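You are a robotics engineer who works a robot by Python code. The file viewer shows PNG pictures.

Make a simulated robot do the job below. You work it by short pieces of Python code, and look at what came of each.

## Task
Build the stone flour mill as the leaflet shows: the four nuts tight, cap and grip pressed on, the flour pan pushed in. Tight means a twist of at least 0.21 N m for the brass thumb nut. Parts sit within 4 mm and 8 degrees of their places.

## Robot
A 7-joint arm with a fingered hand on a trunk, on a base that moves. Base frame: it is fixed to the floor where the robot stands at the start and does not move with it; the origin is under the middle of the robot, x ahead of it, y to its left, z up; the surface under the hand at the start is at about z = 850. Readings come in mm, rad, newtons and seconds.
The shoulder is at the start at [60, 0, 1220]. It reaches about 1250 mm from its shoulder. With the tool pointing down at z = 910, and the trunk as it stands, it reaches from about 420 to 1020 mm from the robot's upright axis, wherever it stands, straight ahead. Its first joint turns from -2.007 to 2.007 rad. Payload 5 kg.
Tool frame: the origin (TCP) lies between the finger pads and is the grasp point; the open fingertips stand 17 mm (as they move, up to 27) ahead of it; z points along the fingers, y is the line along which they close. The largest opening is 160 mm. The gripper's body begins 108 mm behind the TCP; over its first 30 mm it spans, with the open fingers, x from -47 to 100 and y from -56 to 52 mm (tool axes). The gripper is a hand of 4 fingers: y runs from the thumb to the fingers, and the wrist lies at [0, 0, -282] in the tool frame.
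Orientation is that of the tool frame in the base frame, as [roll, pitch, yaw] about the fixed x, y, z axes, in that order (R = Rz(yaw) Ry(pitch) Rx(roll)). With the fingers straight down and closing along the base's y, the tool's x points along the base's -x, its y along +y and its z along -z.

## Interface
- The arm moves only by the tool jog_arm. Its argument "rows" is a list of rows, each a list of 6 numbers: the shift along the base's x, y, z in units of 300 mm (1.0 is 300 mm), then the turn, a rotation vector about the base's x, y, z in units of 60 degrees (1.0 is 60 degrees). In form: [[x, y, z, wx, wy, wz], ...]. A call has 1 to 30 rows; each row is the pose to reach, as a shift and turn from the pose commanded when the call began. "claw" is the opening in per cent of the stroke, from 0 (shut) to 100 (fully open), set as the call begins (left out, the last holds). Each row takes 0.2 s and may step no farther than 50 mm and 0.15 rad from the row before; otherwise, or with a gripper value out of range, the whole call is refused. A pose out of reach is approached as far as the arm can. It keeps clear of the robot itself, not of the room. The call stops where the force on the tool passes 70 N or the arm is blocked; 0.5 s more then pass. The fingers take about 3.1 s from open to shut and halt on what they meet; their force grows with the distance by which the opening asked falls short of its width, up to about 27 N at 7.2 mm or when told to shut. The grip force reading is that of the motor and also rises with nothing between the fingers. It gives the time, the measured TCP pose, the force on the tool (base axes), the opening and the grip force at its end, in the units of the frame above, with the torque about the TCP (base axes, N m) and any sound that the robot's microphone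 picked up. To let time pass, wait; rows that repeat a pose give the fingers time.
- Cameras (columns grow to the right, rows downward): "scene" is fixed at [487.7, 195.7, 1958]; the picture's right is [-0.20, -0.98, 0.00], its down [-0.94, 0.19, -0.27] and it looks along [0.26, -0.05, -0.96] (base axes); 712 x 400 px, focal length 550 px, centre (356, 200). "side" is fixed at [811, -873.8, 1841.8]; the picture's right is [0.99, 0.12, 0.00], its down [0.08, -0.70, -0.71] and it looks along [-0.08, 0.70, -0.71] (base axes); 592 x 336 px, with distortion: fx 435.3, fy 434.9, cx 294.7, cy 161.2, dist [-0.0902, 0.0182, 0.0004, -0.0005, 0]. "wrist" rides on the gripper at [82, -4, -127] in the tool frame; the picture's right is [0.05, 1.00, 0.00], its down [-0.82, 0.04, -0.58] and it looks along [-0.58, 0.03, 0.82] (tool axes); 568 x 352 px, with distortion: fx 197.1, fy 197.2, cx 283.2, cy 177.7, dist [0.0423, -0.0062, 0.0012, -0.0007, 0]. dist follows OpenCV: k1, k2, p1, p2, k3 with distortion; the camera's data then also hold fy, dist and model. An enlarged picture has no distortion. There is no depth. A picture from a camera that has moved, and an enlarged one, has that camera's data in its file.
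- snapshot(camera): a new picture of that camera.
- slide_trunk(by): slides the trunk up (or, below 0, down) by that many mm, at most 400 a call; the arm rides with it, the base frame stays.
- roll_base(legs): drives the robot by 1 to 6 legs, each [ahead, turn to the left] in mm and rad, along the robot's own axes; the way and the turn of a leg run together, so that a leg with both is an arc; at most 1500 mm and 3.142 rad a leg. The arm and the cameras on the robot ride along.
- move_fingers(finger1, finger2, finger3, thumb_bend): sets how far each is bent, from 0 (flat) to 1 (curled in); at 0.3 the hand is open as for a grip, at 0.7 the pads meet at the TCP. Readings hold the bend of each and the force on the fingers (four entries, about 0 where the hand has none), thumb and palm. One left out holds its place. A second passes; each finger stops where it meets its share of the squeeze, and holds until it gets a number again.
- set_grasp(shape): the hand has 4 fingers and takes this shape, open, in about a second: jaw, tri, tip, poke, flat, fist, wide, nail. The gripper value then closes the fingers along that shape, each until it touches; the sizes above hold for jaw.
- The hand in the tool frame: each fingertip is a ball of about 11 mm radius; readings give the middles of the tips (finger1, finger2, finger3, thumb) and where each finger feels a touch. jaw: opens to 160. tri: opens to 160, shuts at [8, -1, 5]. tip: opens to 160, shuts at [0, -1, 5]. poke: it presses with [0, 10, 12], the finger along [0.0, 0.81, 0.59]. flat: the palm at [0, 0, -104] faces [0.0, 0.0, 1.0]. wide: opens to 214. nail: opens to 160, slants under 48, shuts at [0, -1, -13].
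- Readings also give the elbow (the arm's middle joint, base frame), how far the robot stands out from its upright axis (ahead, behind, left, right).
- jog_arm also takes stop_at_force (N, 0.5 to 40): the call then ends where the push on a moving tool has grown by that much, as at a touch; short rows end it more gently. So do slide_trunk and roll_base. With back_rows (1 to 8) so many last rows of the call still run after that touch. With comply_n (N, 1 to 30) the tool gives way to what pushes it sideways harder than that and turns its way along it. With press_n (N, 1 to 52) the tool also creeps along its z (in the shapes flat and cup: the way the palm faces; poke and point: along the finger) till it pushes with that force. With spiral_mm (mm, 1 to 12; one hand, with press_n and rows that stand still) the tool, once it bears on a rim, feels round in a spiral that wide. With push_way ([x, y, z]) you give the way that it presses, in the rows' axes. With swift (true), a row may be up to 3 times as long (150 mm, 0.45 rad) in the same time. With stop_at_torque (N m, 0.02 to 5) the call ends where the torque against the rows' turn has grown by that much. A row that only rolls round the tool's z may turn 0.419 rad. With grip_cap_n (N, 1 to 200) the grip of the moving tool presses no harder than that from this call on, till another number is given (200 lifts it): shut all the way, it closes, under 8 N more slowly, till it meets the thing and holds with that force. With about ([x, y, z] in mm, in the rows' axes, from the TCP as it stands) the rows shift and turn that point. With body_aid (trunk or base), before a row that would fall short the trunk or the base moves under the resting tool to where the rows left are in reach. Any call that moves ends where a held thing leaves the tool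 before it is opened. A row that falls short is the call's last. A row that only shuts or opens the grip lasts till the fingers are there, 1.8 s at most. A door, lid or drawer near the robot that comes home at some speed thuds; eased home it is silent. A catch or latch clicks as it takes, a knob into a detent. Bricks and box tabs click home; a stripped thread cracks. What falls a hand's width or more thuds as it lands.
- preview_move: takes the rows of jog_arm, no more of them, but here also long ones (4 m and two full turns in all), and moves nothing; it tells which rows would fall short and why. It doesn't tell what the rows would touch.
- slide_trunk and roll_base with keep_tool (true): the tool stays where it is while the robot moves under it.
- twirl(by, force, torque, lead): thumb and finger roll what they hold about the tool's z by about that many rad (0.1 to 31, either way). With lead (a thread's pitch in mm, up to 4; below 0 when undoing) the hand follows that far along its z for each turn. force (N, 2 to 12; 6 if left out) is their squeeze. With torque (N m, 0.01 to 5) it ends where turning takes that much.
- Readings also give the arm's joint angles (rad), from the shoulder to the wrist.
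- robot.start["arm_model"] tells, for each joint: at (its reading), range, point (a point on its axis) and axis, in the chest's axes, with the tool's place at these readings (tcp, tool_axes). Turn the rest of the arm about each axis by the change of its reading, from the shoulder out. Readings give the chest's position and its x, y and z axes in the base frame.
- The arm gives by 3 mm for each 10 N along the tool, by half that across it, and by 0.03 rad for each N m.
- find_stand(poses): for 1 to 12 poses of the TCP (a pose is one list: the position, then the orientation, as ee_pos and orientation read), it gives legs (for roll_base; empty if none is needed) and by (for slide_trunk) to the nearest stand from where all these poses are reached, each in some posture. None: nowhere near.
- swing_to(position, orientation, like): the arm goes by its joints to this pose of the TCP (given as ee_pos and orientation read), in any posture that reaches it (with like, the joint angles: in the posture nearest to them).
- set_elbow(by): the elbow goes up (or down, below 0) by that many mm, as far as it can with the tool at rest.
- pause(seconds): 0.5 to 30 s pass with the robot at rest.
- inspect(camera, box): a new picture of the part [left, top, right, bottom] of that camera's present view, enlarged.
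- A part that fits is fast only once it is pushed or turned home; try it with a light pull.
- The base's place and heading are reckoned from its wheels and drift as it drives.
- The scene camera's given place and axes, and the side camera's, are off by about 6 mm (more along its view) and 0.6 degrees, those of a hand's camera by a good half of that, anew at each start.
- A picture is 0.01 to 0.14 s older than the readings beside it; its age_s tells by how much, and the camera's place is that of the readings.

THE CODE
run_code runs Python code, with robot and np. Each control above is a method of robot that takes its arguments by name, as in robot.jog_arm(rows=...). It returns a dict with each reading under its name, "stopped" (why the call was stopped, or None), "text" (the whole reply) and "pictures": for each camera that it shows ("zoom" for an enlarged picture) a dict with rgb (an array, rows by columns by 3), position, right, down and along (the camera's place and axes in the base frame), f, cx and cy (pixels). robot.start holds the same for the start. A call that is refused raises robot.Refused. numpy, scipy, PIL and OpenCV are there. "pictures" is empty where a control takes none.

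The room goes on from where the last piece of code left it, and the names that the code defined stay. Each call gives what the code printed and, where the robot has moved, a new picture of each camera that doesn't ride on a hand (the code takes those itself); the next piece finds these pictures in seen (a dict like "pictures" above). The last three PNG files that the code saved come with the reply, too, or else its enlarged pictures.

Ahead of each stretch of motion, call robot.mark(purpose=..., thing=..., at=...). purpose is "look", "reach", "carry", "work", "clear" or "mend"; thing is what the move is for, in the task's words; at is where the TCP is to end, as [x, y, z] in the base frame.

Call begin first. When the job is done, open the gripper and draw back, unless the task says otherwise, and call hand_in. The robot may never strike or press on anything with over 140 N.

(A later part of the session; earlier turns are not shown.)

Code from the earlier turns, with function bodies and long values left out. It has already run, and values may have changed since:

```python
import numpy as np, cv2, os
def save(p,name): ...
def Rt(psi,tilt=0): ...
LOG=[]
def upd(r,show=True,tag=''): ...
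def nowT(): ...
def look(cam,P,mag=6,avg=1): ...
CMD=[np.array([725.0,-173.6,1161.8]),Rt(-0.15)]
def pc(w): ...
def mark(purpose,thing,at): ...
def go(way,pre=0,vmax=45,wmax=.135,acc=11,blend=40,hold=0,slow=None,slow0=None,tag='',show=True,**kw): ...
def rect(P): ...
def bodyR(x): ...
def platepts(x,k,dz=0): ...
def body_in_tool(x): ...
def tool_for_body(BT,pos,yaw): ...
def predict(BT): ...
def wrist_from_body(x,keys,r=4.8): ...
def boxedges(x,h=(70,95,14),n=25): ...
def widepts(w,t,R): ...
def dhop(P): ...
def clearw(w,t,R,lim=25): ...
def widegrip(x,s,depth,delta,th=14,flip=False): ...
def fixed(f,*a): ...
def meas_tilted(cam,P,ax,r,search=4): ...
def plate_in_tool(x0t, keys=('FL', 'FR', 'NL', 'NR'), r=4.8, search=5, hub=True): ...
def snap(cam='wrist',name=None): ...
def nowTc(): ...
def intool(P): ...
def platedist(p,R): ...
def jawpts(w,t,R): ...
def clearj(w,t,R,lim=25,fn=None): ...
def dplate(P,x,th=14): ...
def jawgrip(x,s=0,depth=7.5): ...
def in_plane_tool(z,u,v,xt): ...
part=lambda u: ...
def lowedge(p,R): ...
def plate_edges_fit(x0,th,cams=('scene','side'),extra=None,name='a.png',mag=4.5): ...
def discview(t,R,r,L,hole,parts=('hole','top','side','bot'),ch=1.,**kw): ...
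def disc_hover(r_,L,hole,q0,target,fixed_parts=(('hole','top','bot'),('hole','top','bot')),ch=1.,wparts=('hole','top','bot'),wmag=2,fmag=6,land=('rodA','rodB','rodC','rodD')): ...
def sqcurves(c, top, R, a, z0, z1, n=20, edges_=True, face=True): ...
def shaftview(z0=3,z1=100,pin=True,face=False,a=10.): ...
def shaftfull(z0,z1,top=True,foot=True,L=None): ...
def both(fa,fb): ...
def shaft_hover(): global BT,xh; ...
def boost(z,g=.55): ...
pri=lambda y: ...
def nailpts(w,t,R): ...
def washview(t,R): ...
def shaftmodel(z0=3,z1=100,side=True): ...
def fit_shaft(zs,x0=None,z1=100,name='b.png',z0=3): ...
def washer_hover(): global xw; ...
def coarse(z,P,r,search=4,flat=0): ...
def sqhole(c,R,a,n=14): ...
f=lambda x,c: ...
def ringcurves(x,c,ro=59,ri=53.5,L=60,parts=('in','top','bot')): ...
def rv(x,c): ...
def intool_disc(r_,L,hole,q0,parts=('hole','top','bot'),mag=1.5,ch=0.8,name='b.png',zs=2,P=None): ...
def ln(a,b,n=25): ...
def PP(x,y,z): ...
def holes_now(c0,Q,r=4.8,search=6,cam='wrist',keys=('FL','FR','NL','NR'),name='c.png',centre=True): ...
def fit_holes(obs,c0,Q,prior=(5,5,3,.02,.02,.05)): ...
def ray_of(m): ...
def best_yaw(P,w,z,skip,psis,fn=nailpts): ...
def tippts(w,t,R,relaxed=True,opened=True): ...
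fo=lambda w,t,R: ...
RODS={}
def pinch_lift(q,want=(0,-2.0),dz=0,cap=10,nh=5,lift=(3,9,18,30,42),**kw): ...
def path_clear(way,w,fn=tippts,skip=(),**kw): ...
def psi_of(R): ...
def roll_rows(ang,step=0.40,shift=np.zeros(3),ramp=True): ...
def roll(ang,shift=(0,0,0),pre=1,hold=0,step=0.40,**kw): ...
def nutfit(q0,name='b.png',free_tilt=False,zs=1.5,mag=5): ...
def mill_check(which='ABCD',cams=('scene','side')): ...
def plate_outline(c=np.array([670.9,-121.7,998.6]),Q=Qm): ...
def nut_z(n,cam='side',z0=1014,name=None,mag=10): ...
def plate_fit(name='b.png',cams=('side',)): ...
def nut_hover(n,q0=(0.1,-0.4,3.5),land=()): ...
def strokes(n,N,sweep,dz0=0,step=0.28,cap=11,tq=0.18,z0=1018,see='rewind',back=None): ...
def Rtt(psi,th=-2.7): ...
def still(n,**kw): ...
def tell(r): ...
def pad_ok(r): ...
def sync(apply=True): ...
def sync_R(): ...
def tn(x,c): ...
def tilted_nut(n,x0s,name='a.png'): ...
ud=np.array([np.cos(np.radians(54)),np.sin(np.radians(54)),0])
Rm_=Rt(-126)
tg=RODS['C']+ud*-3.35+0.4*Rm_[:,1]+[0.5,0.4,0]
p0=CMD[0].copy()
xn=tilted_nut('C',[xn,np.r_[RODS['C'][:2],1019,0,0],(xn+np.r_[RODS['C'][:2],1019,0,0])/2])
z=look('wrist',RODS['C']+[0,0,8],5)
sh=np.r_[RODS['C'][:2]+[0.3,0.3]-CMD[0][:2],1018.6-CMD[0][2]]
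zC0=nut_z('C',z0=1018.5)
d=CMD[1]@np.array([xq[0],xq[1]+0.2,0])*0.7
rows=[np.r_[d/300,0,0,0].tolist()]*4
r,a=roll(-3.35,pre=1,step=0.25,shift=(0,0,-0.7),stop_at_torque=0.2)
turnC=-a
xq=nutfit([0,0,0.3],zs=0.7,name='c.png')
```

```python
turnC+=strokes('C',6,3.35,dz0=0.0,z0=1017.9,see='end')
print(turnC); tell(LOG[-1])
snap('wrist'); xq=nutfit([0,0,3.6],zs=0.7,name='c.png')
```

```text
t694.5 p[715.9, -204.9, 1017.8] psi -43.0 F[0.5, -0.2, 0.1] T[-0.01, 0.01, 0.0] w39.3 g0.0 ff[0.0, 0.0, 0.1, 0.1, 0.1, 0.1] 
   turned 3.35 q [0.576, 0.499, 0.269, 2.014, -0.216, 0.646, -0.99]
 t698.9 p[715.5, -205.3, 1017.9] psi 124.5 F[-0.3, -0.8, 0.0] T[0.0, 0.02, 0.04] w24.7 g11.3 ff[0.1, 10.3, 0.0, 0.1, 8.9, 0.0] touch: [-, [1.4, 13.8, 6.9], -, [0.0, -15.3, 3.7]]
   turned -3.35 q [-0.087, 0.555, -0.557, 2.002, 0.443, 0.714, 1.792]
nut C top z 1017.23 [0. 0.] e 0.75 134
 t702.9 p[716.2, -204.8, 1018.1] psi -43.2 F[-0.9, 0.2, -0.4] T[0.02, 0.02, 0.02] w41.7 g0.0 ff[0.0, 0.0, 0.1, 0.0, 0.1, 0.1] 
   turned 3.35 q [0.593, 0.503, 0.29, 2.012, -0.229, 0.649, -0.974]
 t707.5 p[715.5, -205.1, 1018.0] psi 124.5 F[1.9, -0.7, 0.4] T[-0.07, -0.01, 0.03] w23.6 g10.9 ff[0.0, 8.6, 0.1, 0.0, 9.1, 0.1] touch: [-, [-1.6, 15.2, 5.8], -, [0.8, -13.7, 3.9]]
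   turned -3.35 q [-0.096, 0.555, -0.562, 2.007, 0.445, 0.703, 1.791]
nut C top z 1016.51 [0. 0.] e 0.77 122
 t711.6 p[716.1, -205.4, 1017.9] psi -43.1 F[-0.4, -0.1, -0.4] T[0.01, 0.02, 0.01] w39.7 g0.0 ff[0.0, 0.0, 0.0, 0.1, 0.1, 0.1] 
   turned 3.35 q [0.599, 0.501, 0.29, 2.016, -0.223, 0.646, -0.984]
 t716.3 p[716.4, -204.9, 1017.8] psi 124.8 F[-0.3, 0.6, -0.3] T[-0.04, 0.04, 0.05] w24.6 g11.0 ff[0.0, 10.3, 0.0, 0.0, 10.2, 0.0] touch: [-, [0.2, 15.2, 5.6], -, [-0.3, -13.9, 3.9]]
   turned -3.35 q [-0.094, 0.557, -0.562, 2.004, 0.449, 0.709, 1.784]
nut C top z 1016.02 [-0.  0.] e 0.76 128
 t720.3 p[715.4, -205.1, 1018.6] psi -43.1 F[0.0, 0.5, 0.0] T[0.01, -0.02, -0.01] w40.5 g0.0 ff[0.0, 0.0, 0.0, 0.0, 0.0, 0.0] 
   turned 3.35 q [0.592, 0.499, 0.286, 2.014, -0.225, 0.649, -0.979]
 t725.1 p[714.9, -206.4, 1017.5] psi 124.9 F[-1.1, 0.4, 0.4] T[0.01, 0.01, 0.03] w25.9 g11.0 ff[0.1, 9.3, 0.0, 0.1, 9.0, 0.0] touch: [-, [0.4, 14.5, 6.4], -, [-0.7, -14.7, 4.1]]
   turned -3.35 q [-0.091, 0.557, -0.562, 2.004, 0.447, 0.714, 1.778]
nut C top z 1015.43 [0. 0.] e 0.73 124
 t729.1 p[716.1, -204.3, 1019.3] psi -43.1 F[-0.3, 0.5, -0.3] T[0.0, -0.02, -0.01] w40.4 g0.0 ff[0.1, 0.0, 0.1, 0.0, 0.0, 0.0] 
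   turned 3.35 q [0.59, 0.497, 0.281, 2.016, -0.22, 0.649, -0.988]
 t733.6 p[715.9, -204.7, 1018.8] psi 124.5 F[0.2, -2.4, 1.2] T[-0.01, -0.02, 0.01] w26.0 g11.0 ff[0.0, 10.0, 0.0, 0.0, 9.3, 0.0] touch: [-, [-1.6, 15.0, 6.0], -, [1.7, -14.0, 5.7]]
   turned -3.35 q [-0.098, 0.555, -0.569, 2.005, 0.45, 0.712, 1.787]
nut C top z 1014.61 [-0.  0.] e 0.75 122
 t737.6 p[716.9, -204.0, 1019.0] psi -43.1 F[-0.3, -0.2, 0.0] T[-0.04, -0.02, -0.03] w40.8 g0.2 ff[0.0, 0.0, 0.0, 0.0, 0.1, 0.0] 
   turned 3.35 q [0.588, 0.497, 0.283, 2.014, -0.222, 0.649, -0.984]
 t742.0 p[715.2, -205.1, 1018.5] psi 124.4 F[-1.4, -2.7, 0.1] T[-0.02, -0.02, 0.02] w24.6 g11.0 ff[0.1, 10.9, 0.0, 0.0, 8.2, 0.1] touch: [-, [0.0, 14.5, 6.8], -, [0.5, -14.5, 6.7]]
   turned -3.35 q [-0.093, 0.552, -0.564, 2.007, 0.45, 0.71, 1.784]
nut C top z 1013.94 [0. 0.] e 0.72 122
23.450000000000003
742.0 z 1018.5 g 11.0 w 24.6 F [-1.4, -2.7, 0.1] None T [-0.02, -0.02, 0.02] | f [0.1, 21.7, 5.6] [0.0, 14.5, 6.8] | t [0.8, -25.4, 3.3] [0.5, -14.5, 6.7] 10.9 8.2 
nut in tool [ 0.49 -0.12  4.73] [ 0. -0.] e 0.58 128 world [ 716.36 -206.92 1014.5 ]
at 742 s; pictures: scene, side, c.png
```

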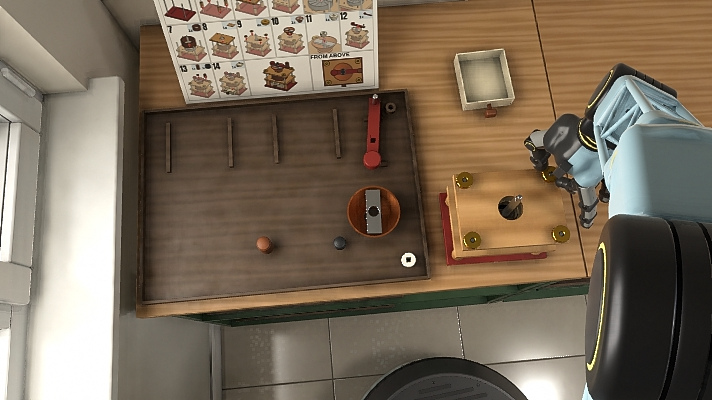

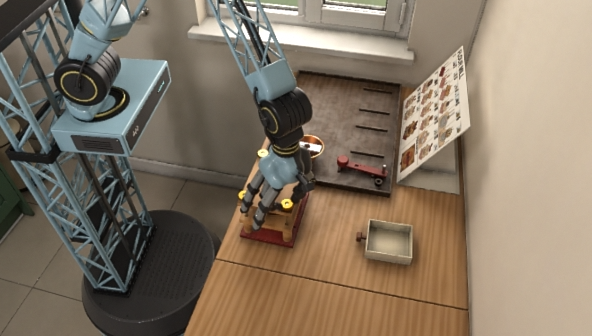

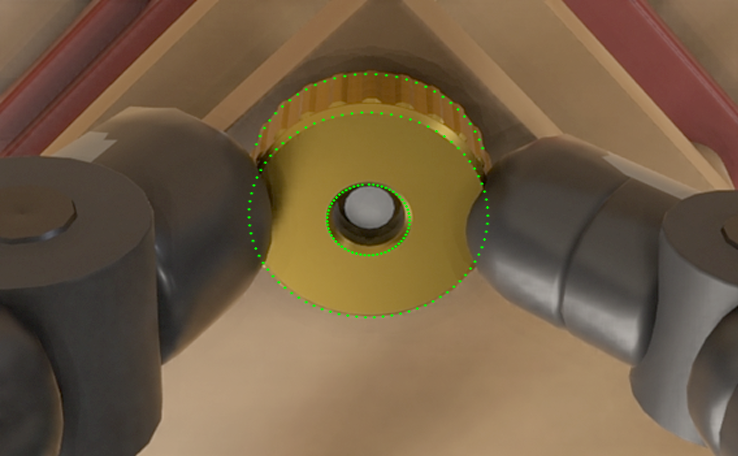

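```python
def squeeze(cap=17):
    r=still(4,claw=0,grip_cap_n=11)
    r=still(2,claw=0,grip_cap_n=cap); tell(r); return r
def tighten(room,goal=0.28,zmax=1018.6,first=0.0):
    tot=0; T=0; Ts=[]
    if first:
        r,a=roll(-first,pre=0,step=0.15,stop_at_torque=0.16); tot+=-a; T=r['ft_torque'][2]; tell(r)
        if r['stopped']: sync(); return tot,Ts
    while room-tot>0.06:
        inc=min(room-tot,0.4 if T<0.085 else (0.2 if T<0.17 else 0.12))
        r,a=roll(-inc,pre=0,step=0.085 if inc>0.3 else 0.055,stop_at_torque=0.33); tot+=-a; T=r['ft_torque'][2]; Ts.append(T); tell(r)
        if r['stopped']: sync(); break
        if T>=goal or r['ee_pos'][2]>zmax or r['grip_force']<12: break
    print('turned',round(tot,2),Ts); return tot,Ts
r,a=roll(3.35,pre=2,claw=pc(39),shift=(0,-0.4,-1.2),hold=1); tell(r)
snap('wrist'); xq=nutfit([0,0,3.3],zs=0.7,name='a.png'); print(nowTc()[0])
r=squeeze()
assert r['ee_pos'][2]<1018.3
tot,Ts=tighten(3.4,first=1.4); turnC+=tot
nut_z('C',z0=1013.3,name='b.png'); print(turnC)
```

```text
t744.8 p[716.0, -206.6, 1017.5] psi -43.0 F[0.6, -0.3, 0.1] T[-0.01, -0.02, 0.01] w40.8 g0.0 ff[0.0, 0.0, 0.1, 0.0, 0.0, 0.0] 
   turned 3.35 q [0.588, 0.503, 0.283, 2.011, -0.229, 0.654, -0.979]
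744.8 z 1017.5 g 0.0 w 40.8 F [0.6, -0.3, 0.1] None T [-0.01, -0.02, 0.01] | f [0.2, 30.2, 5.9] None | t [0.1, -32.7, 4.1] None 0.0 0.0 
nut in tool [-0.04  0.33  3.74] [-0.  0.] e 0.45 119 world [ 715.61 -205.92 1013.49]
[ 715.35 -206.12 1017.23]
747.6 z 1017.7 g 17.0 w 25.8 F [1.3, 0.5, 0.0] [0.93, 0.72, -0.15] T [-0.04, 0.01, -0.01] | f [0.9, 22.5, 5.5] [0.9, 14.9, 6.3] | t [-0.1, -24.3, 3.1] [-0.8, -14.7, 5.0] 14.5 13.6 
 t750.0 p[715.8, -207.0, 1018.0] psi -123.3 F[0.8, -2.7, 2.1] T[0.03, 0.03, 0.05] w25.0 g16.7 ff[0.1, 14.5, 0.1, 0.0, 13.2, 0.0] touch: [-, [0.3, 13.8, 5.8], -, [-0.5, -14.7, 6.1]]
   turned -1.40 q [0.297, 0.489, -0.073, 2.007, 0.051, 0.648, 0.178]
750.0 z 1018.0 g 16.7 w 25.0 F [0.8, -2.7, 2.1] None T [0.03, 0.03, 0.05] | f [0.9, 22.5, 5.5] [0.3, 13.8, 5.8] | t [0.1, -23.8, 2.9] [-0.5, -14.7, 6.1] 14.5 13.2 
 t751.4 p[716.4, -206.2, 1017.9] psi -146.4 F[0.1, -0.8, 2.1] T[0.04, 0.04, 0.13] w24.9 g17.5 ff[0.0, 14.7, 0.0, 0.0, 14.4, 0.1] touch: [-, [0.1, 14.1, 6.2], -, [0.0, -15.5, 6.7]]
   turned -0.40 q [0.213, 0.492, -0.176, 2.007, 0.127, 0.653, 0.513]
751.4 z 1017.9 g 17.5 w 24.9 F [0.1, -0.8, 2.1] None T [0.04, 0.04, 0.13] | f [0.9, 22.5, 5.5] [0.1, 14.1, 6.2] | t [0.1, -23.8, 2.9] [0.0, -15.5, 6.7] 14.7 14.4 
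 t752.4 p[716.5, -206.1, 1018.1] psi -157.5 F[1.3, -1.2, 1.1] T[0.08, -0.01, 0.15] w24.8 g16.5 ff[0.0, 14.9, 0.0, 0.0, 13.6, 0.1] touch: [-, [-0.1, 15.2, 6.8], -, [0.2, -15.1, 6.0]]
   turned -0.20 q [0.168, 0.497, -0.229, 2.005, 0.162, 0.66, 0.679]
752.4 z 1018.1 g 16.5 w 24.8 F [1.3, -1.2, 1.1] None T [0.08, -0.01, 0.15] | f [0.9, 22.5, 5.5] [-0.1, 15.2, 6.8] | t [0.1, -23.8, 2.9] [0.2, -15.1, 6.0] 14.9 13.6 
 t753.5 p[716.3, -206.3, 1018.2] psi -168.9 F[0.2, 0.4, 1.2] T[0.05, 0.01, 0.09] w24.8 g17.2 ff[0.0, 14.4, 0.1, 0.0, 14.6, 0.0] touch: [-, [-0.7, 13.6, 6.3], -, [1.6, -15.7, 6.4]]
   turned -0.20 q [0.134, 0.503, -0.274, 2.005, 0.209, 0.663, 0.834]
753.5 z 1018.2 g 17.2 w 24.8 F [0.2, 0.4, 1.2] None T [0.05, 0.01, 0.09] | f [0.9, 22.5, 5.5] [-0.7, 13.6, 6.3] | t [0.1, -23.8, 2.9] [1.6, -15.7, 6.4] 14.4 14.6 
 t754.6 p[716.3, -206.3, 1018.0] psi 179.5 F[0.6, 0.5, 3.2] T[0.05, -0.03, 0.17] w24.8 g17.2 ff[0.0, 15.6, 0.0, 0.0, 15.6, 0.0] touch: [-, [-0.2, 14.3, 6.7], -, [1.7, -15.2, 5.9]]
   turned -0.20 q [0.096, 0.51, -0.323, 2.004, 0.25, 0.672, 0.998]
754.6 z 1018.0 g 17.2 w 24.8 F [0.6, 0.5, 3.2] None T [0.05, -0.03, 0.17] | f [0.9, 22.5, 5.5] [-0.2, 14.3, 6.7] | t [0.1, -23.8, 2.9] [1.7, -15.2, 5.9] 15.6 15.6 
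 t755.5 p[716.4, -206.4, 1018.0] psi 172.5 F[0.3, 0.8, 3.3] T[0.07, -0.01, 0.14] w24.8 g17.5 ff[0.0, 15.7, 0.0, 0.0, 16.7, 0.1] touch: [-, [-1.2, 14.0, 6.5], -, [1.1, -14.9, 6.5]]
   turned -0.12 q [0.072, 0.515, -0.354, 2.004, 0.276, 0.677, 1.1]
755.5 z 1018.0 g 17.5 w 24.8 F [0.3, 0.8, 3.3] None T [0.07, -0.01, 0.14] | f [0.9, 22.5, 5.5] [-1.2, 14.0, 6.5] | t [0.1, -23.8, 2.9] [1.1, -14.9, 6.5] 15.7 16.7 
 t756.6 p[716.0, -207.0, 1017.7] psi 161.2 F[0.0, -1.1, 0.6] T[0.03, -0.01, 0.18] w24.8 g16.2 ff[0.1, 15.7, 0.1, 0.0, 14.5, 0.0] touch: [-, [-1.3, 14.2, 6.9], -, [1.3, -15.0, 7.3]]
   turned -0.20 q [0.026, 0.52, -0.408, 2.004, 0.311, 0.681, 1.269]
756.6 z 1017.7 g 16.2 w 24.8 F [0.0, -1.1, 0.6] None T [0.03, -0.01, 0.18] | f [0.9, 22.5, 5.5] [-1.3, 14.2, 6.9] | t [0.1, -23.8, 2.9] [1.3, -15.0, 7.3] 15.7 14.5 
 t757.4 p[715.9, -207.2, 1017.6] psi 154.2 F[-0.5, 0.2, 3.8] T[0.06, -0.03, 0.2] w24.8 g17.7 ff[0.0, 15.5, 0.0, 0.0, 16.4, 0.0] touch: [-, [-1.2, 13.4, 6.9], -, [0.8, -15.1, 7.0]]
   turned -0.12 q [0.007, 0.525, -0.435, 2.005, 0.34, 0.686, 1.361]
757.4 z 1017.6 g 17.7 w 24.8 F [-0.5, 0.2, 3.8] None T [0.06, -0.03, 0.2] | f [0.9, 22.5, 5.5] [-1.2, 13.4, 6.9] | t [0.1, -23.8, 2.9] [0.8, -15.1, 7.0] 15.5 16.4 
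 t758.3 p[715.8, -207.2, 1018.1] psi 147.2 F[-0.7, -0.2, 3.4] T[0.03, 0.0, 0.21] w24.7 g16.6 ff[0.1, 16.0, 0.0, 0.1, 15.4, 0.0] touch: [-, [-1.0, 13.8, 7.7], -, [0.7, -14.0, 7.2]]
   turned -0.12 q [-0.016, 0.529, -0.464, 2.007, 0.367, 0.688, 1.461]
758.3 z 1018.1 g 16.6 w 24.7 F [-0.7, -0.2, 3.4] None T [0.03, 0.0, 0.21] | f [0.9, 22.5, 5.5] [-1.0, 13.8, 7.7] | t [0.1, -23.8, 2.9] [0.7, -14.0, 7.2] 16.0 15.4 
 t759.3 p[715.7, -207.0, 1018.2] psi 140.5 F[-1.6, -1.4, 4.2] T[-0.04, -0.04, 0.18] w24.7 g17.2 ff[0.0, 16.4, 0.1, 0.1, 14.9, 0.0] touch: [-, [-1.3, 14.4, 7.1], -, [2.3, -15.2, 7.6]]
   turned -0.12 q [-0.044, 0.538, -0.497, 2.002, 0.387, 0.7, 1.562]
759.3 z 1018.2 g 17.2 w 24.7 F [-1.6, -1.4, 4.2] None T [-0.04, -0.04, 0.18] | f [0.9, 22.5, 5.5] [-1.3, 14.4, 7.1] | t [0.1, -23.8, 2.9] [2.3, -15.2, 7.6] 16.4 14.9 
 t760.1 p[715.6, -207.1, 1018.1] psi 133.4 F[0.8, 0.0, 5.4] T[0.0, -0.06, 0.21] w24.7 g17.3 ff[0.0, 16.3, 0.0, 0.0, 16.6, 0.0] touch: [-, [-1.0, 14.4, 7.1], -, [1.2, -14.9, 7.1]]
   turned -0.12 q [-0.061, 0.545, -0.525, 2.004, 0.415, 0.703, 1.656]
760.1 z 1018.1 g 17.3 w 24.7 F [0.8, 0.0, 5.4] None T [0.0, -0.06, 0.21] | f [0.9, 22.5, 5.5] [-1.0, 14.4, 7.1] | t [0.1, -23.8, 2.9] [1.2, -14.9, 7.1] 16.3 16.6 
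 t761.0 p[716.0, -207.1, 1019.1] psi 126.8 F[0.4, 0.5, 5.2] T[0.05, -0.06, 0.2] w24.7 g16.7 ff[0.0, 16.5, 0.0, 0.0, 16.6, 0.1] touch: [-, [-1.3, 13.7, 8.3], -, [0.7, -14.9, 7.8]]
   turned -0.12 q [-0.087, 0.552, -0.557, 2.002, 0.436, 0.712, 1.758]
761.0 z 1019.1 g 16.7 w 24.7 F [0.4, 0.5, 5.2] None T [0.05, -0.06, 0.2] | f [0.9, 22.5, 5.5] [-1.3, 13.7, 8.3] | t [0.1, -23.8, 2.9] [0.7, -14.9, 7.8] 16.5 16.6 
turned 3.32 [0.13, 0.15, 0.09, 0.17, 0.14, 0.18, 0.2, 0.21, 0.18, 0.21, 0.2]
nut C top z 1013.44 [0. 0.] e 0.56 120
26.770000000000003
at 761 s; pictures: scene, side, a.png, b.png
```

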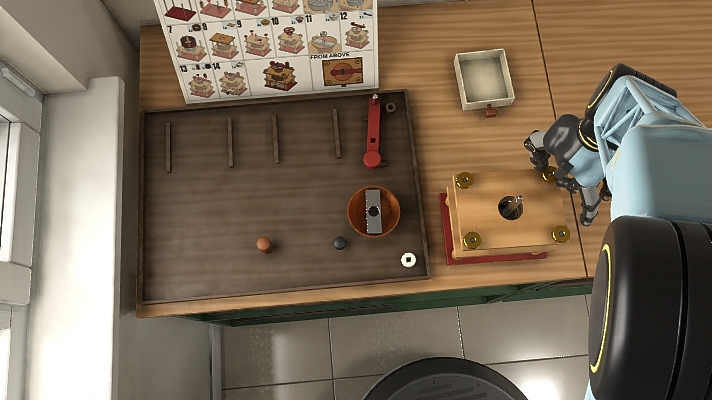

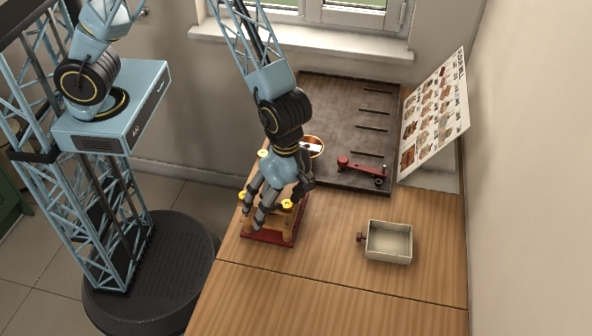

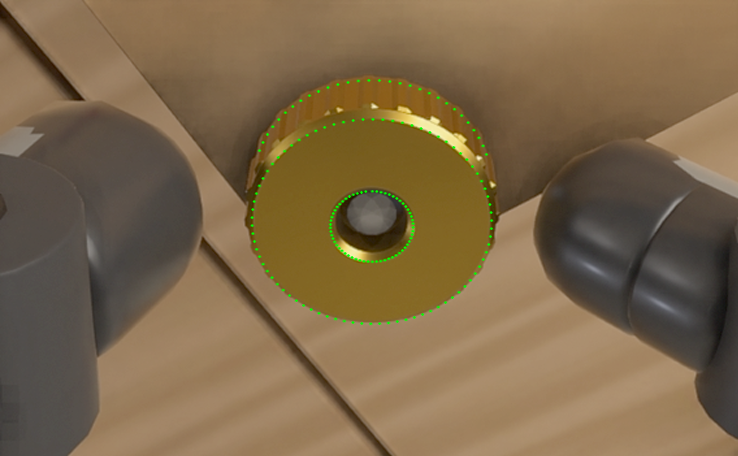

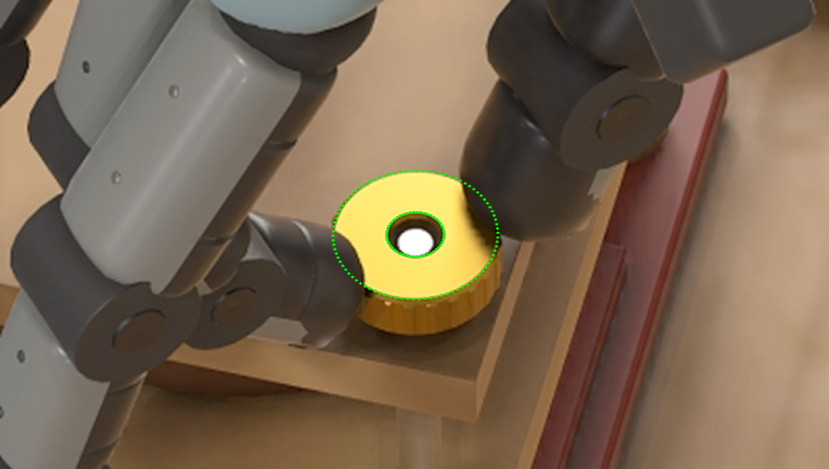

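```python
mark('work','third nut (tighten)',[715.6,-206.5,1017])
r,a=roll(1.1,shift=(-0.2,-0.4,0.2),pre=2,claw=pc(37),grip_cap_n=11); tell(r)
r=squeeze(17); print(pad_ok(r))
tot,Ts=tighten(1.1,goal=0.29)
print(CMD[0],psi_of(CMD[1]))
```

```text
t764.5 p[716.3, -207.2, 1018.6] psi -170.8 F[0.4, -0.1, 0.2] T[0.01, 0.01, -0.01] w38.0 g0.0 ff[0.0, 0.0, 0.0, 0.1, 0.0, 0.1] 
   turned 1.10 q [0.113, 0.503, -0.295, 2.005, 0.213, 0.665, 0.862]
764.5 z 1018.6 g 0.0 w 38.0 F [0.4, -0.1, 0.2] None T [0.01, 0.01, -0.01] | f [0.1, 28.4, 5.7] None | t [0.1, -32.2, 4.1] None 0.0 0.0 
767.4 z 1019.0 g 16.7 w 25.3 F [-0.2, 0.0, 1.3] [0.04, 0.66, 0.84] T [0.06, 0.08, 0.06] | f [0.3, 22.0, 6.5] [-1.3, 15.1, 7.9] | t [0.1, -24.2, 4.2] [0.2, -14.9, 7.2] 13.0 14.0 
True
 t768.9 p[716.0, -206.2, 1022.6] psi 166.8 F[-0.5, 0.7, 15.0] T[-0.01, 0.01, 0.09] w24.5 g5.1 ff[0.1, 9.1, 0.0, 0.0, 7.2, 0.0] touch: [-, [-0.3, 13.3, 11.0], -, [-0.4, -14.9, 10.0]]
   turned -0.40 q [0.04, 0.51, -0.393, 2.005, 0.297, 0.679, 1.18]
768.9 z 1022.6 g 5.1 w 24.5 F [-0.5, 0.7, 15.0] None T [-0.01, 0.01, 0.09] | f [0.1, 17.9, 4.0] [-0.3, 13.3, 11.0] | t [-0.4, -21.5, 2.0] [-0.4, -14.9, 10.0] 9.1 7.2 
turned 0.4 [0.09]
[ 715.6  -206.53 1016.9 ] 166.88505767572437
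at 769 s; pictures: scene, side
```

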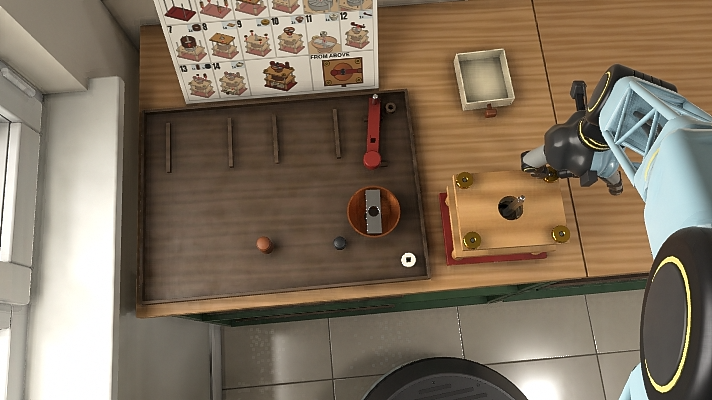

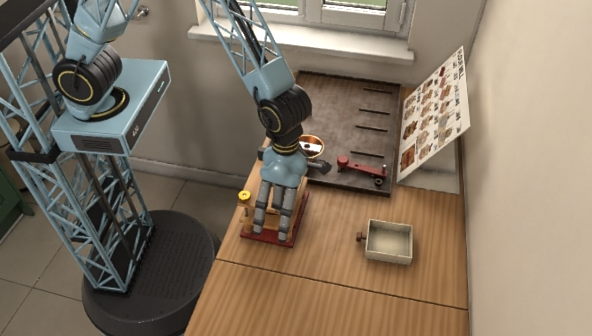

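```python
p,Rf=sync(apply=False); print(p)
```

```text
sync: p-CMD [-0.27 -0.26  0.3 ] rot [-0.34 -0.38 -0.4 ]
[ 715.34 -206.79 1017.2 ]
at 769 s; pictures: scene, side
```

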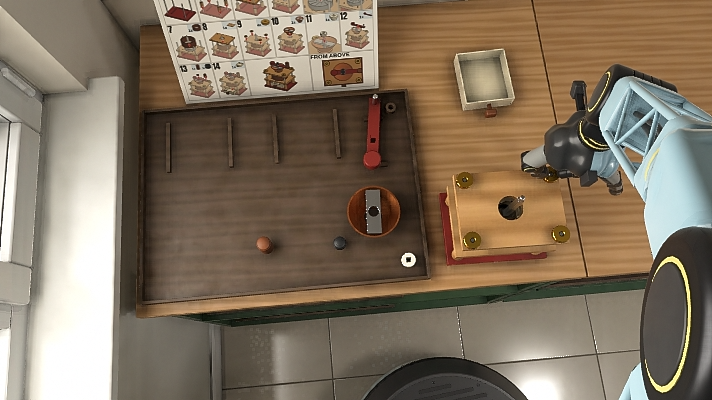

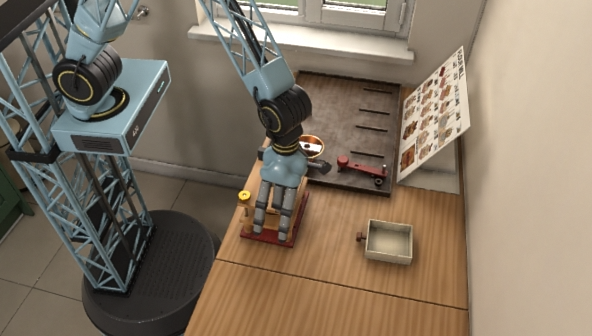

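```python
r,a=roll(0.55,shift=(0,0,-0.8),pre=2,claw=pc(37),grip_cap_n=11,hold=1); tell(r)
x=nutfit([0,-0.5,4.0])
```

```text
t771.8 p[715.8, -206.5, 1017.8] psi -161.7 F[-0.2, -0.2, -1.2] T[-0.03, 0.01, 0.01] w37.0 g0.0 ff[0.0, 0.1, 0.1, 0.0, 0.0, 0.1] 
   turned 0.55 q [0.147, 0.499, -0.257, 2.009, 0.188, 0.656, 0.726]
771.8 z 1017.8 g 0.0 w 37.0 F [-0.2, -0.2, -1.2] None T [-0.03, 0.01, 0.01] | f [-0.6, 29.1, 5.4] None | t [-0.1, -31.8, 4.3] None 0.1 0.0 
nut in tool [ 0.83 -0.61  4.46] [0. 0.] e 0.70 150 world [ 714.86 -206.26 1011.94]
at 772 s; pictures: scene, side, b.png
```

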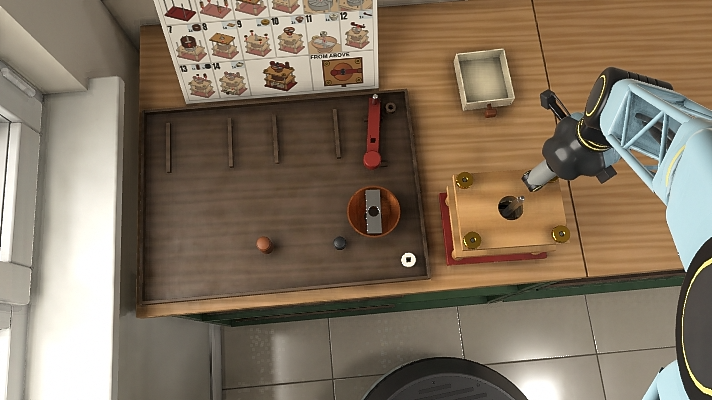

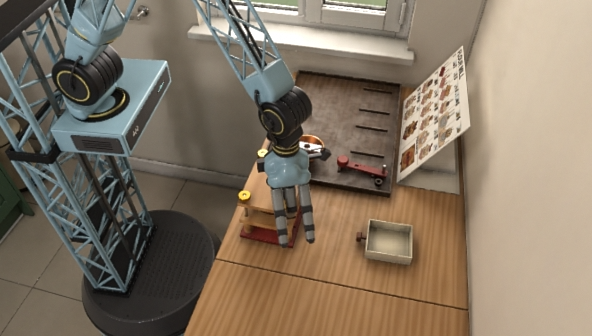

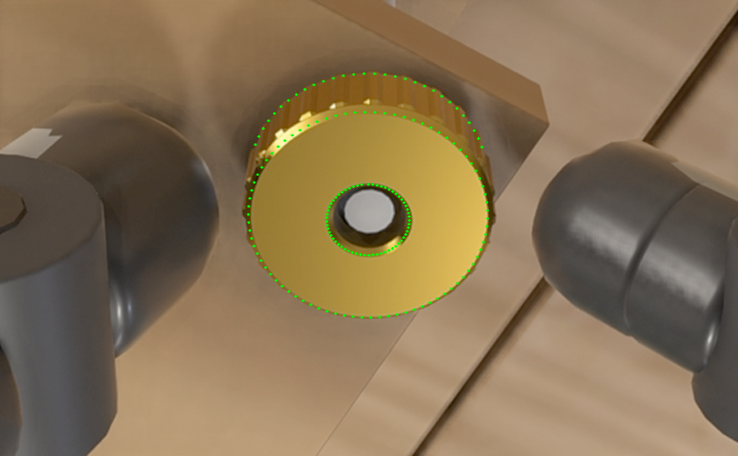

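```python
d=CMD[1]@np.array([0.6,0,1.15])
r=go((CMD[0]+d,None),hold=1,grip_cap_n=11); tell(r)
r=squeeze(17); print(pad_ok(r))
if r['ee_pos'][2]<1018.2:
    tot,Ts=tighten(1.2,goal=0.29)
print(CMD[0],psi_of(CMD[1]))
```

```text
t772.6 p[716.5, -205.6, 1016.1] psi -162.0 F[-0.3, 0.6, 3.1] T[0.13, 0.06, 0.03] w36.8 g0.0 ff[0.0, 0.1, 0.0, 0.0, 0.1, 0.0] err[0.3 0.7 1.1] [-0.3   0.26 -0.35] 
772.6 z 1016.1 g 0.0 w 36.8 F [-0.3, 0.6, 3.1] None T [0.13, 0.06, 0.03] | f [-0.6, 29.1, 5.4] None | t [0.2, -30.8, 3.8] None 0.1 0.1 
775.5 z 1015.6 g 16.9 w 19.1 F [0.0, 0.5, 2.5] [0.17, -0.35, 2.36] T [-0.01, 0.06, 0.07] | f [0.1, 18.0, 6.5] [-0.6, 14.1, 6.3] | t [0.2, -20.8, 3.0] [0.7, -15.8, 3.9] 14.9 14.8 
False
 t776.9 p[716.6, -205.7, 1015.7] psi 175.4 F[-0.3, -0.8, 2.6] T[0.03, -0.03, 0.24] w19.0 g16.8 ff[0.0, 17.3, 0.0, 0.0, 17.2, 0.1] touch: [-, [-0.4, 14.3, 6.3], -, [0.3, -15.5, 5.3]]
   turned -0.40 q [0.072, 0.515, -0.353, 2.007, 0.278, 0.667, 1.049]
776.9 z 1015.7 g 16.8 w 19.0 F [-0.3, -0.8, 2.6] None T [0.03, -0.03, 0.24] | f [-0.5, 18.9, 5.7] [-0.4, 14.3, 6.3] | t [0.2, -20.8, 3.0] [0.3, -15.5, 5.3] 17.3 17.2 
 t777.8 p[716.9, -205.7, 1015.8] psi 168.4 F[-1.0, -0.8, 3.6] T[0.07, 0.0, 0.26] w19.0 g17.1 ff[0.0, 17.8, 0.0, 0.0, 17.7, 0.1] touch: [-, [-1.8, 15.3, 6.3], -, [-0.2, -15.0, 5.1]]
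   turned -0.12 q [0.045, 0.52, -0.384, 2.007, 0.3, 0.67, 1.15]
777.8 z 1015.8 g 17.1 w 19.0 F [-1.0, -0.8, 3.6] None T [0.07, 0.0, 0.26] | f [-0.5, 18.9, 5.7] [-1.8, 15.3, 6.3] | t [0.2, -20.8, 3.0] [-0.2, -15.0, 5.1] 17.8 17.7 
 t778.5 p[719.4, -206.8, 1017.1] psi 162.0 F[5.1, -2.6, 3.5] T[0.03, -0.05, 0.1] w19.1 g16.9 ff[0.0, 16.8, 0.1, 0.0, 14.6, 0.0] touch: [-, [-0.4, 15.4, 5.4], -, [-1.0, -15.4, 4.7]]
   turned -0.12 q [0.024, 0.529, -0.412, 1.998, 0.325, 0.684, 1.243]
778.5 z 1017.1 g 16.9 w 19.1 F [5.1, -2.6, 3.5] None T [0.03, -0.05, 0.1] | f [-0.5, 18.9, 5.7] [-0.4, 15.4, 5.4] | t [0.2, -20.8, 3.0] [-1.0, -15.4, 4.7] 16.8 14.6 
 t779.5 p[717.4, -206.4, 1016.9] psi 150.1 F[1.2, 1.4, 3.6] T[0.05, -0.01, 0.12] w19.1 g17.4 ff[0.1, 14.9, 0.1, 0.0, 17.6, 0.0] touch: [-, [0.1, 13.9, 6.2], -, [-0.3, -14.8, 4.6]]
   turned -0.20 q [-0.014, 0.536, -0.463, 2.004, 0.368, 0.688, 1.407]
779.5 z 1016.9 g 17.4 w 19.1 F [1.2, 1.4, 3.6] None T [0.05, -0.01, 0.12] | f [-0.5, 18.9, 5.7] [0.1, 13.9, 6.2] | t [0.2, -20.8, 3.0] [-0.3, -14.8, 4.6] 14.9 17.6 
 t780.5 p[715.8, -205.2, 1016.2] psi 139.1 F[-0.7, 0.4, 5.3] T[-0.01, -0.06, 0.24] w19.1 g16.7 ff[0.0, 18.0, 0.1, 0.1, 18.7, 0.0] touch: [-, [-1.3, 15.4, 5.8], -, [0.5, -15.7, 5.9]]
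   turned -0.20 q [-0.051, 0.545, -0.511, 2.004, 0.408, 0.7, 1.567]
780.5 z 1016.2 g 16.7 w 19.1 F [-0.7, 0.4, 5.3] None T [-0.01, -0.06, 0.24] | f [-0.5, 18.9, 5.7] [-1.3, 15.4, 5.8] | t [0.2, -20.8, 3.0] [0.5, -15.7, 5.9] 18.0 18.7 
 t781.4 p[716.1, -205.7, 1016.5] psi 131.9 F[1.3, -0.1, 4.6] T[0.09, -0.06, 0.25] w18.8 g16.7 ff[0.0, 17.9, 0.0, 0.0, 17.6, 0.1] touch: [-, [-0.6, 14.9, 6.3], -, [0.6, -14.8, 6.1]]
   turned -0.12 q [-0.073, 0.55, -0.541, 2.005, 0.436, 0.703, 1.667]
781.4 z 1016.5 g 16.7 w 18.8 F [1.3, -0.1, 4.6] None T [0.09, -0.06, 0.25] | f [-0.5, 18.9, 5.7] [-0.6, 14.9, 6.3] | t [0.2, -20.8, 3.0] [0.6, -14.8, 6.1] 17.9 17.6 
turned 1.16 [0.24, 0.26, 0.1, 0.12, 0.24, 0.25]
[ 716.17 -206.34 1014.95] 131.93463217274416
at 781 s; pictures: scene, side
```

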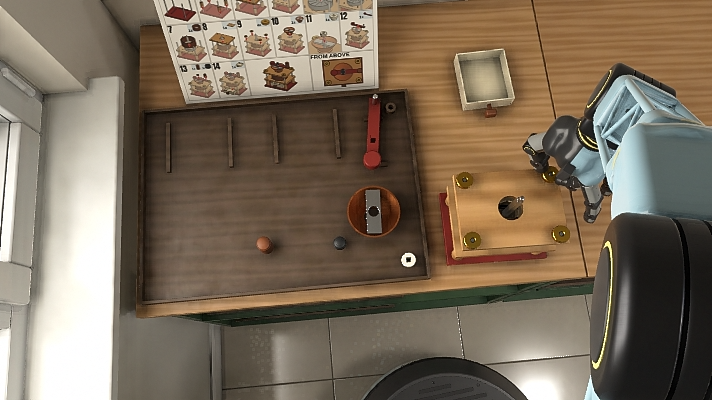

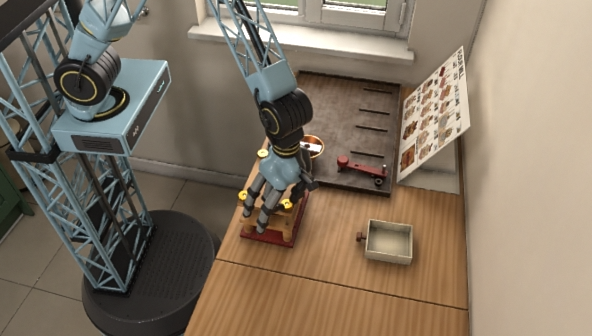

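```python
r,a=roll(-0.10,shift=(0,0,1.3),pre=1,step=0.05,hold=2,stop_at_torque=0.33); tell(r)
if r['stopped']: sync()
print(CMD[0],psi_of(CMD[1]))
```

```text
t782.8 p[715.9, -209.1, 1022.4] psi 125.7 F[-0.06, -5.38, 12.93] T[0.04, -0.15, 0.05] w17.1 g17.3 ff[0.0, 13.9, 0.0, 0.1, 30.2, 0.0] touch: [-, [-0.1, 13.1, 14.1], -, [-1.9, -16.0, 13.3]]
   turned -0.10 q [-0.098, 0.55, -0.574, 2.004, 0.452, 0.714, 1.761]
782.8 z 1022.4 g 17.3 w 17.1 F [0.1, -5.1, 12.2] [-0.06, -5.38, 12.93] T [0.04, -0.15, 0.05] | f [0.5, 16.7, 5.0] [-0.1, 13.1, 14.1] | t [-0.1, -15.6, 1.7] [-1.9, -16.0, 13.3] 13.9 30.2 
[ 716.17 -206.34 1016.25] 126.20505422143592
at 783 s; pictures: scene, side
```

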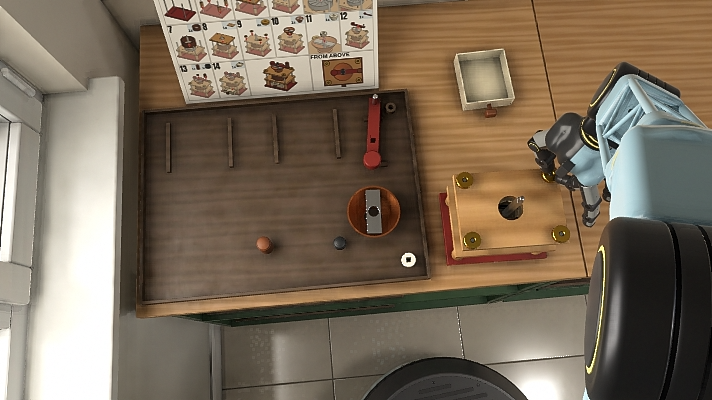

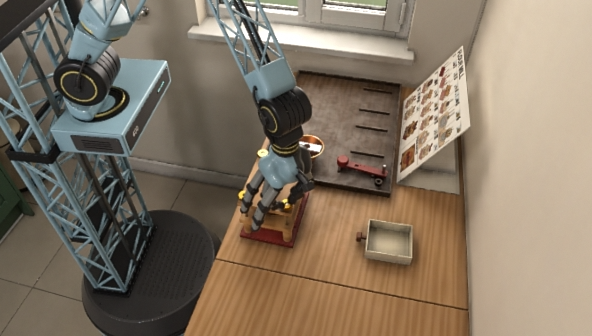

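```python
r,a=roll(0.9,shift=(-0.2,0,-1.4),pre=3,step=0.2,claw=pc(36),grip_cap_n=11); tell(r)
x=nutfit([0,-0.5,3.0])
```

```text
t785.3 p[716.5, -205.6, 1015.9] psi 177.4 F[-0.7, -0.1, 2.5] T[0.06, 0.06, 0.01] w37.0 g0.1 ff[0.0, 0.0, 0.1, 0.0, 0.2, 0.1] 
   turned 0.90 q [0.068, 0.515, -0.354, 2.007, 0.269, 0.668, 1.021]
785.3 z 1015.9 g 0.1 w 37.0 F [-0.7, -0.1, 2.5] None T [0.06, 0.06, 0.01] | f [0.2, 29.3, 7.1] None | t [0.2, -30.8, 4.4] None 0.0 0.2 
nut in tool [ 0.59 -0.02  3.02] [ 0. -0.] e 0.50 127 world [ 714.77 -207.05 1014.27]
at 785 s; pictures: scene, side, b.png
```

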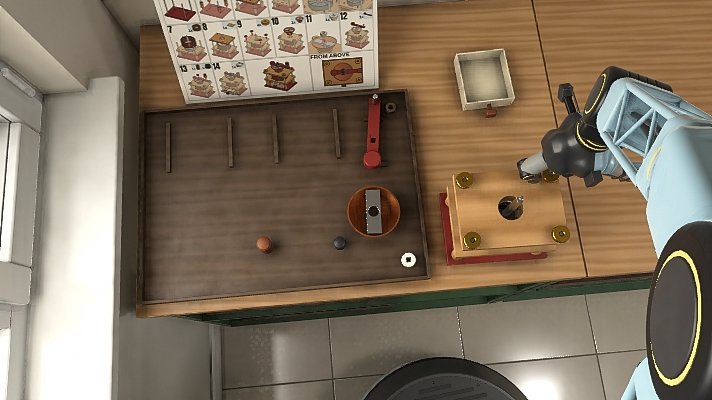

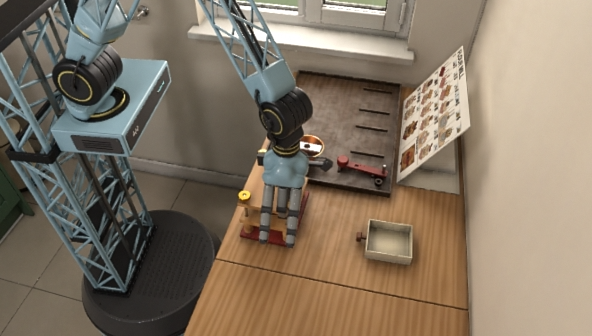

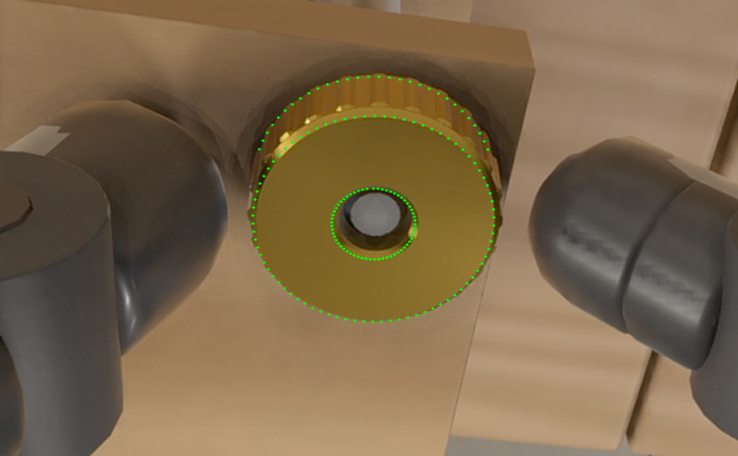

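```python
rs=[robot.snapshot(camera='side') for i in range(6)]
print([ (k) for k in rs[0].keys()])
for q in rs: print(q.get('wrist_force'),q.get('ft_torque'),q.get('ee_pos'))
```

```text
['stopped', 'text', 'taken', 'pictures']
None None None
None None None
None None None
None None None
None None None
None None None
at 785 s; pictures: none, as the robot has not moved
```

```python
def tighten2(room,goal=0.27,zmax=1018.2,first=0.25,inc=0.1):
    tot=0; Ts=[]
    while room-tot>0.04:
        T=Ts[-1] if Ts else 0
        s=min(room-tot, first if not Ts else (0.35 if T<0.1 else (0.2 if T<0.17 else inc)))
        r,a=roll(-s,pre=0,step=0.085 if s>0.3 else 0.055,stop_at_torque=0.33); tot+=-a; Ts.append(r['ft_torque'][2])
        print('     z',r['ee_pos'][2],'Fz',r['wrist_force'][2],'Tz',Ts[-1],'tips',np.round(r['fingertips'][1],1),np.round(r['fingertips'][3],1))
        if r['stopped']: sync(); break
        if Ts[-1]>=goal or r['ee_pos'][2]>zmax or r['grip_force']<12 or (len(Ts)>1 and Ts[-2]>0.2 and Ts[-1]<Ts[-2]-0.07): break
    print('turned',round(tot,2),Ts); return tot,Ts
d=CMD[1]@np.array([0.3,0.4,-0.6])
r=go((CMD[0]+d,None),hold=3,claw=0,grip_cap_n=11); tell(r)
r=still(2,claw=0,grip_cap_n=18); tell(r)
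tot,Ts=tighten2(0.85)
print(CMD[0],psi_of(CMD[1]))
```

```text
t787.8 p[716.3, -207.3, 1016.4] psi 177.3 F[-0.74, 0.93, 4.26] T[-0.04, 0.05, 0.01] w20.4 g10.6 ff[0.0, 8.1, 0.1, 0.1, 8.5, 0.0] err[ 0.  -0.6  0.9] [-0.14  0.18 -0.46] touch: [-, [-0.2, 12.3, 4.9], -, [0.1, -15.4, 6.3]]
787.8 z 1016.4 g 10.6 w 20.4 F [-0.1, 1.7, 1.4] [-0.74, 0.93, 4.26] T [-0.04, 0.05, 0.01] | f [0.0, 17.8, 4.5] [-0.2, 12.3, 4.9] | t [0.0, -21.8, 4.2] [0.1, -15.4, 6.3] 8.1 8.5 
788.7 z 1016.0 g 18.0 w 20.5 F [1.1, 0.7, 2.5] [0.22, 1.49, 5.59] T [-0.01, 0.05, 0.06] | f [0.0, 17.8, 4.5] [0.0, 14.4, 4.9] | t [0.6, -20.6, 2.7] [-0.1, -15.1, 3.1] 14.9 15.6 
 t790.0 p[716.4, -207.2, 1016.0] psi 163.2 F[3.0, 2.1, 4.7] T[-0.01, -0.15, 0.07] w20.9 g18.0 ff[0.0, 15.4, 0.0, 0.0, 18.0, 0.0] touch: [-, [-0.8, 15.1, 6.8], -, [1.0, -14.7, 4.0]]
   turned -0.25 q [0.024, 0.525, -0.41, 2.007, 0.326, 0.674, 1.218]
     z 1016.0 Fz 4.7 Tz 0.07 tips [ 0.1 19.4  6. ] [  0.6 -20.6   2.7]
 t791.2 p[716.3, -207.0, 1017.2] psi 143.3 F[1.0, -1.5, 2.7] T[-0.05, 0.15, 0.0] w20.9 g17.8 ff[0.1, 15.3, 0.0, 0.0, 14.6, 0.0] touch: [-, [0.3, 13.5, 4.2], -, [0.2, -15.1, 4.1]]
   turned -0.35 q [-0.04, 0.545, -0.497, 2.004, 0.4, 0.693, 1.499]
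     z 1017.2 Fz 2.7 Tz 0.0 tips [-0.6 19.   6. ] [  0.6 -20.6   2.7]
 t792.5 p[716.8, -207.0, 1016.0] psi 128.8 F[3.2, -2.1, 2.6] T[0.03, -0.03, 0.07] w20.2 g18.3 ff[0.0, 15.7, 0.0, 0.0, 16.4, 0.0] touch: [-, [-0.5, 13.9, 4.0], -, [-1.5, -15.1, 3.8]]
   turned -0.25 q [-0.086, 0.559, -0.559, 2.002, 0.452, 0.705, 1.705]
     z 1016.0 Fz 2.6 Tz 0.07 tips [-0.4 17.3  5.2] [  0.6 -20.6   2.7]
turned 0.85 [0.07, 0.0, 0.07]
[ 716.26 -206.75 1015.45] 129.06984319709002
at 792 s; pictures: scene, side
```

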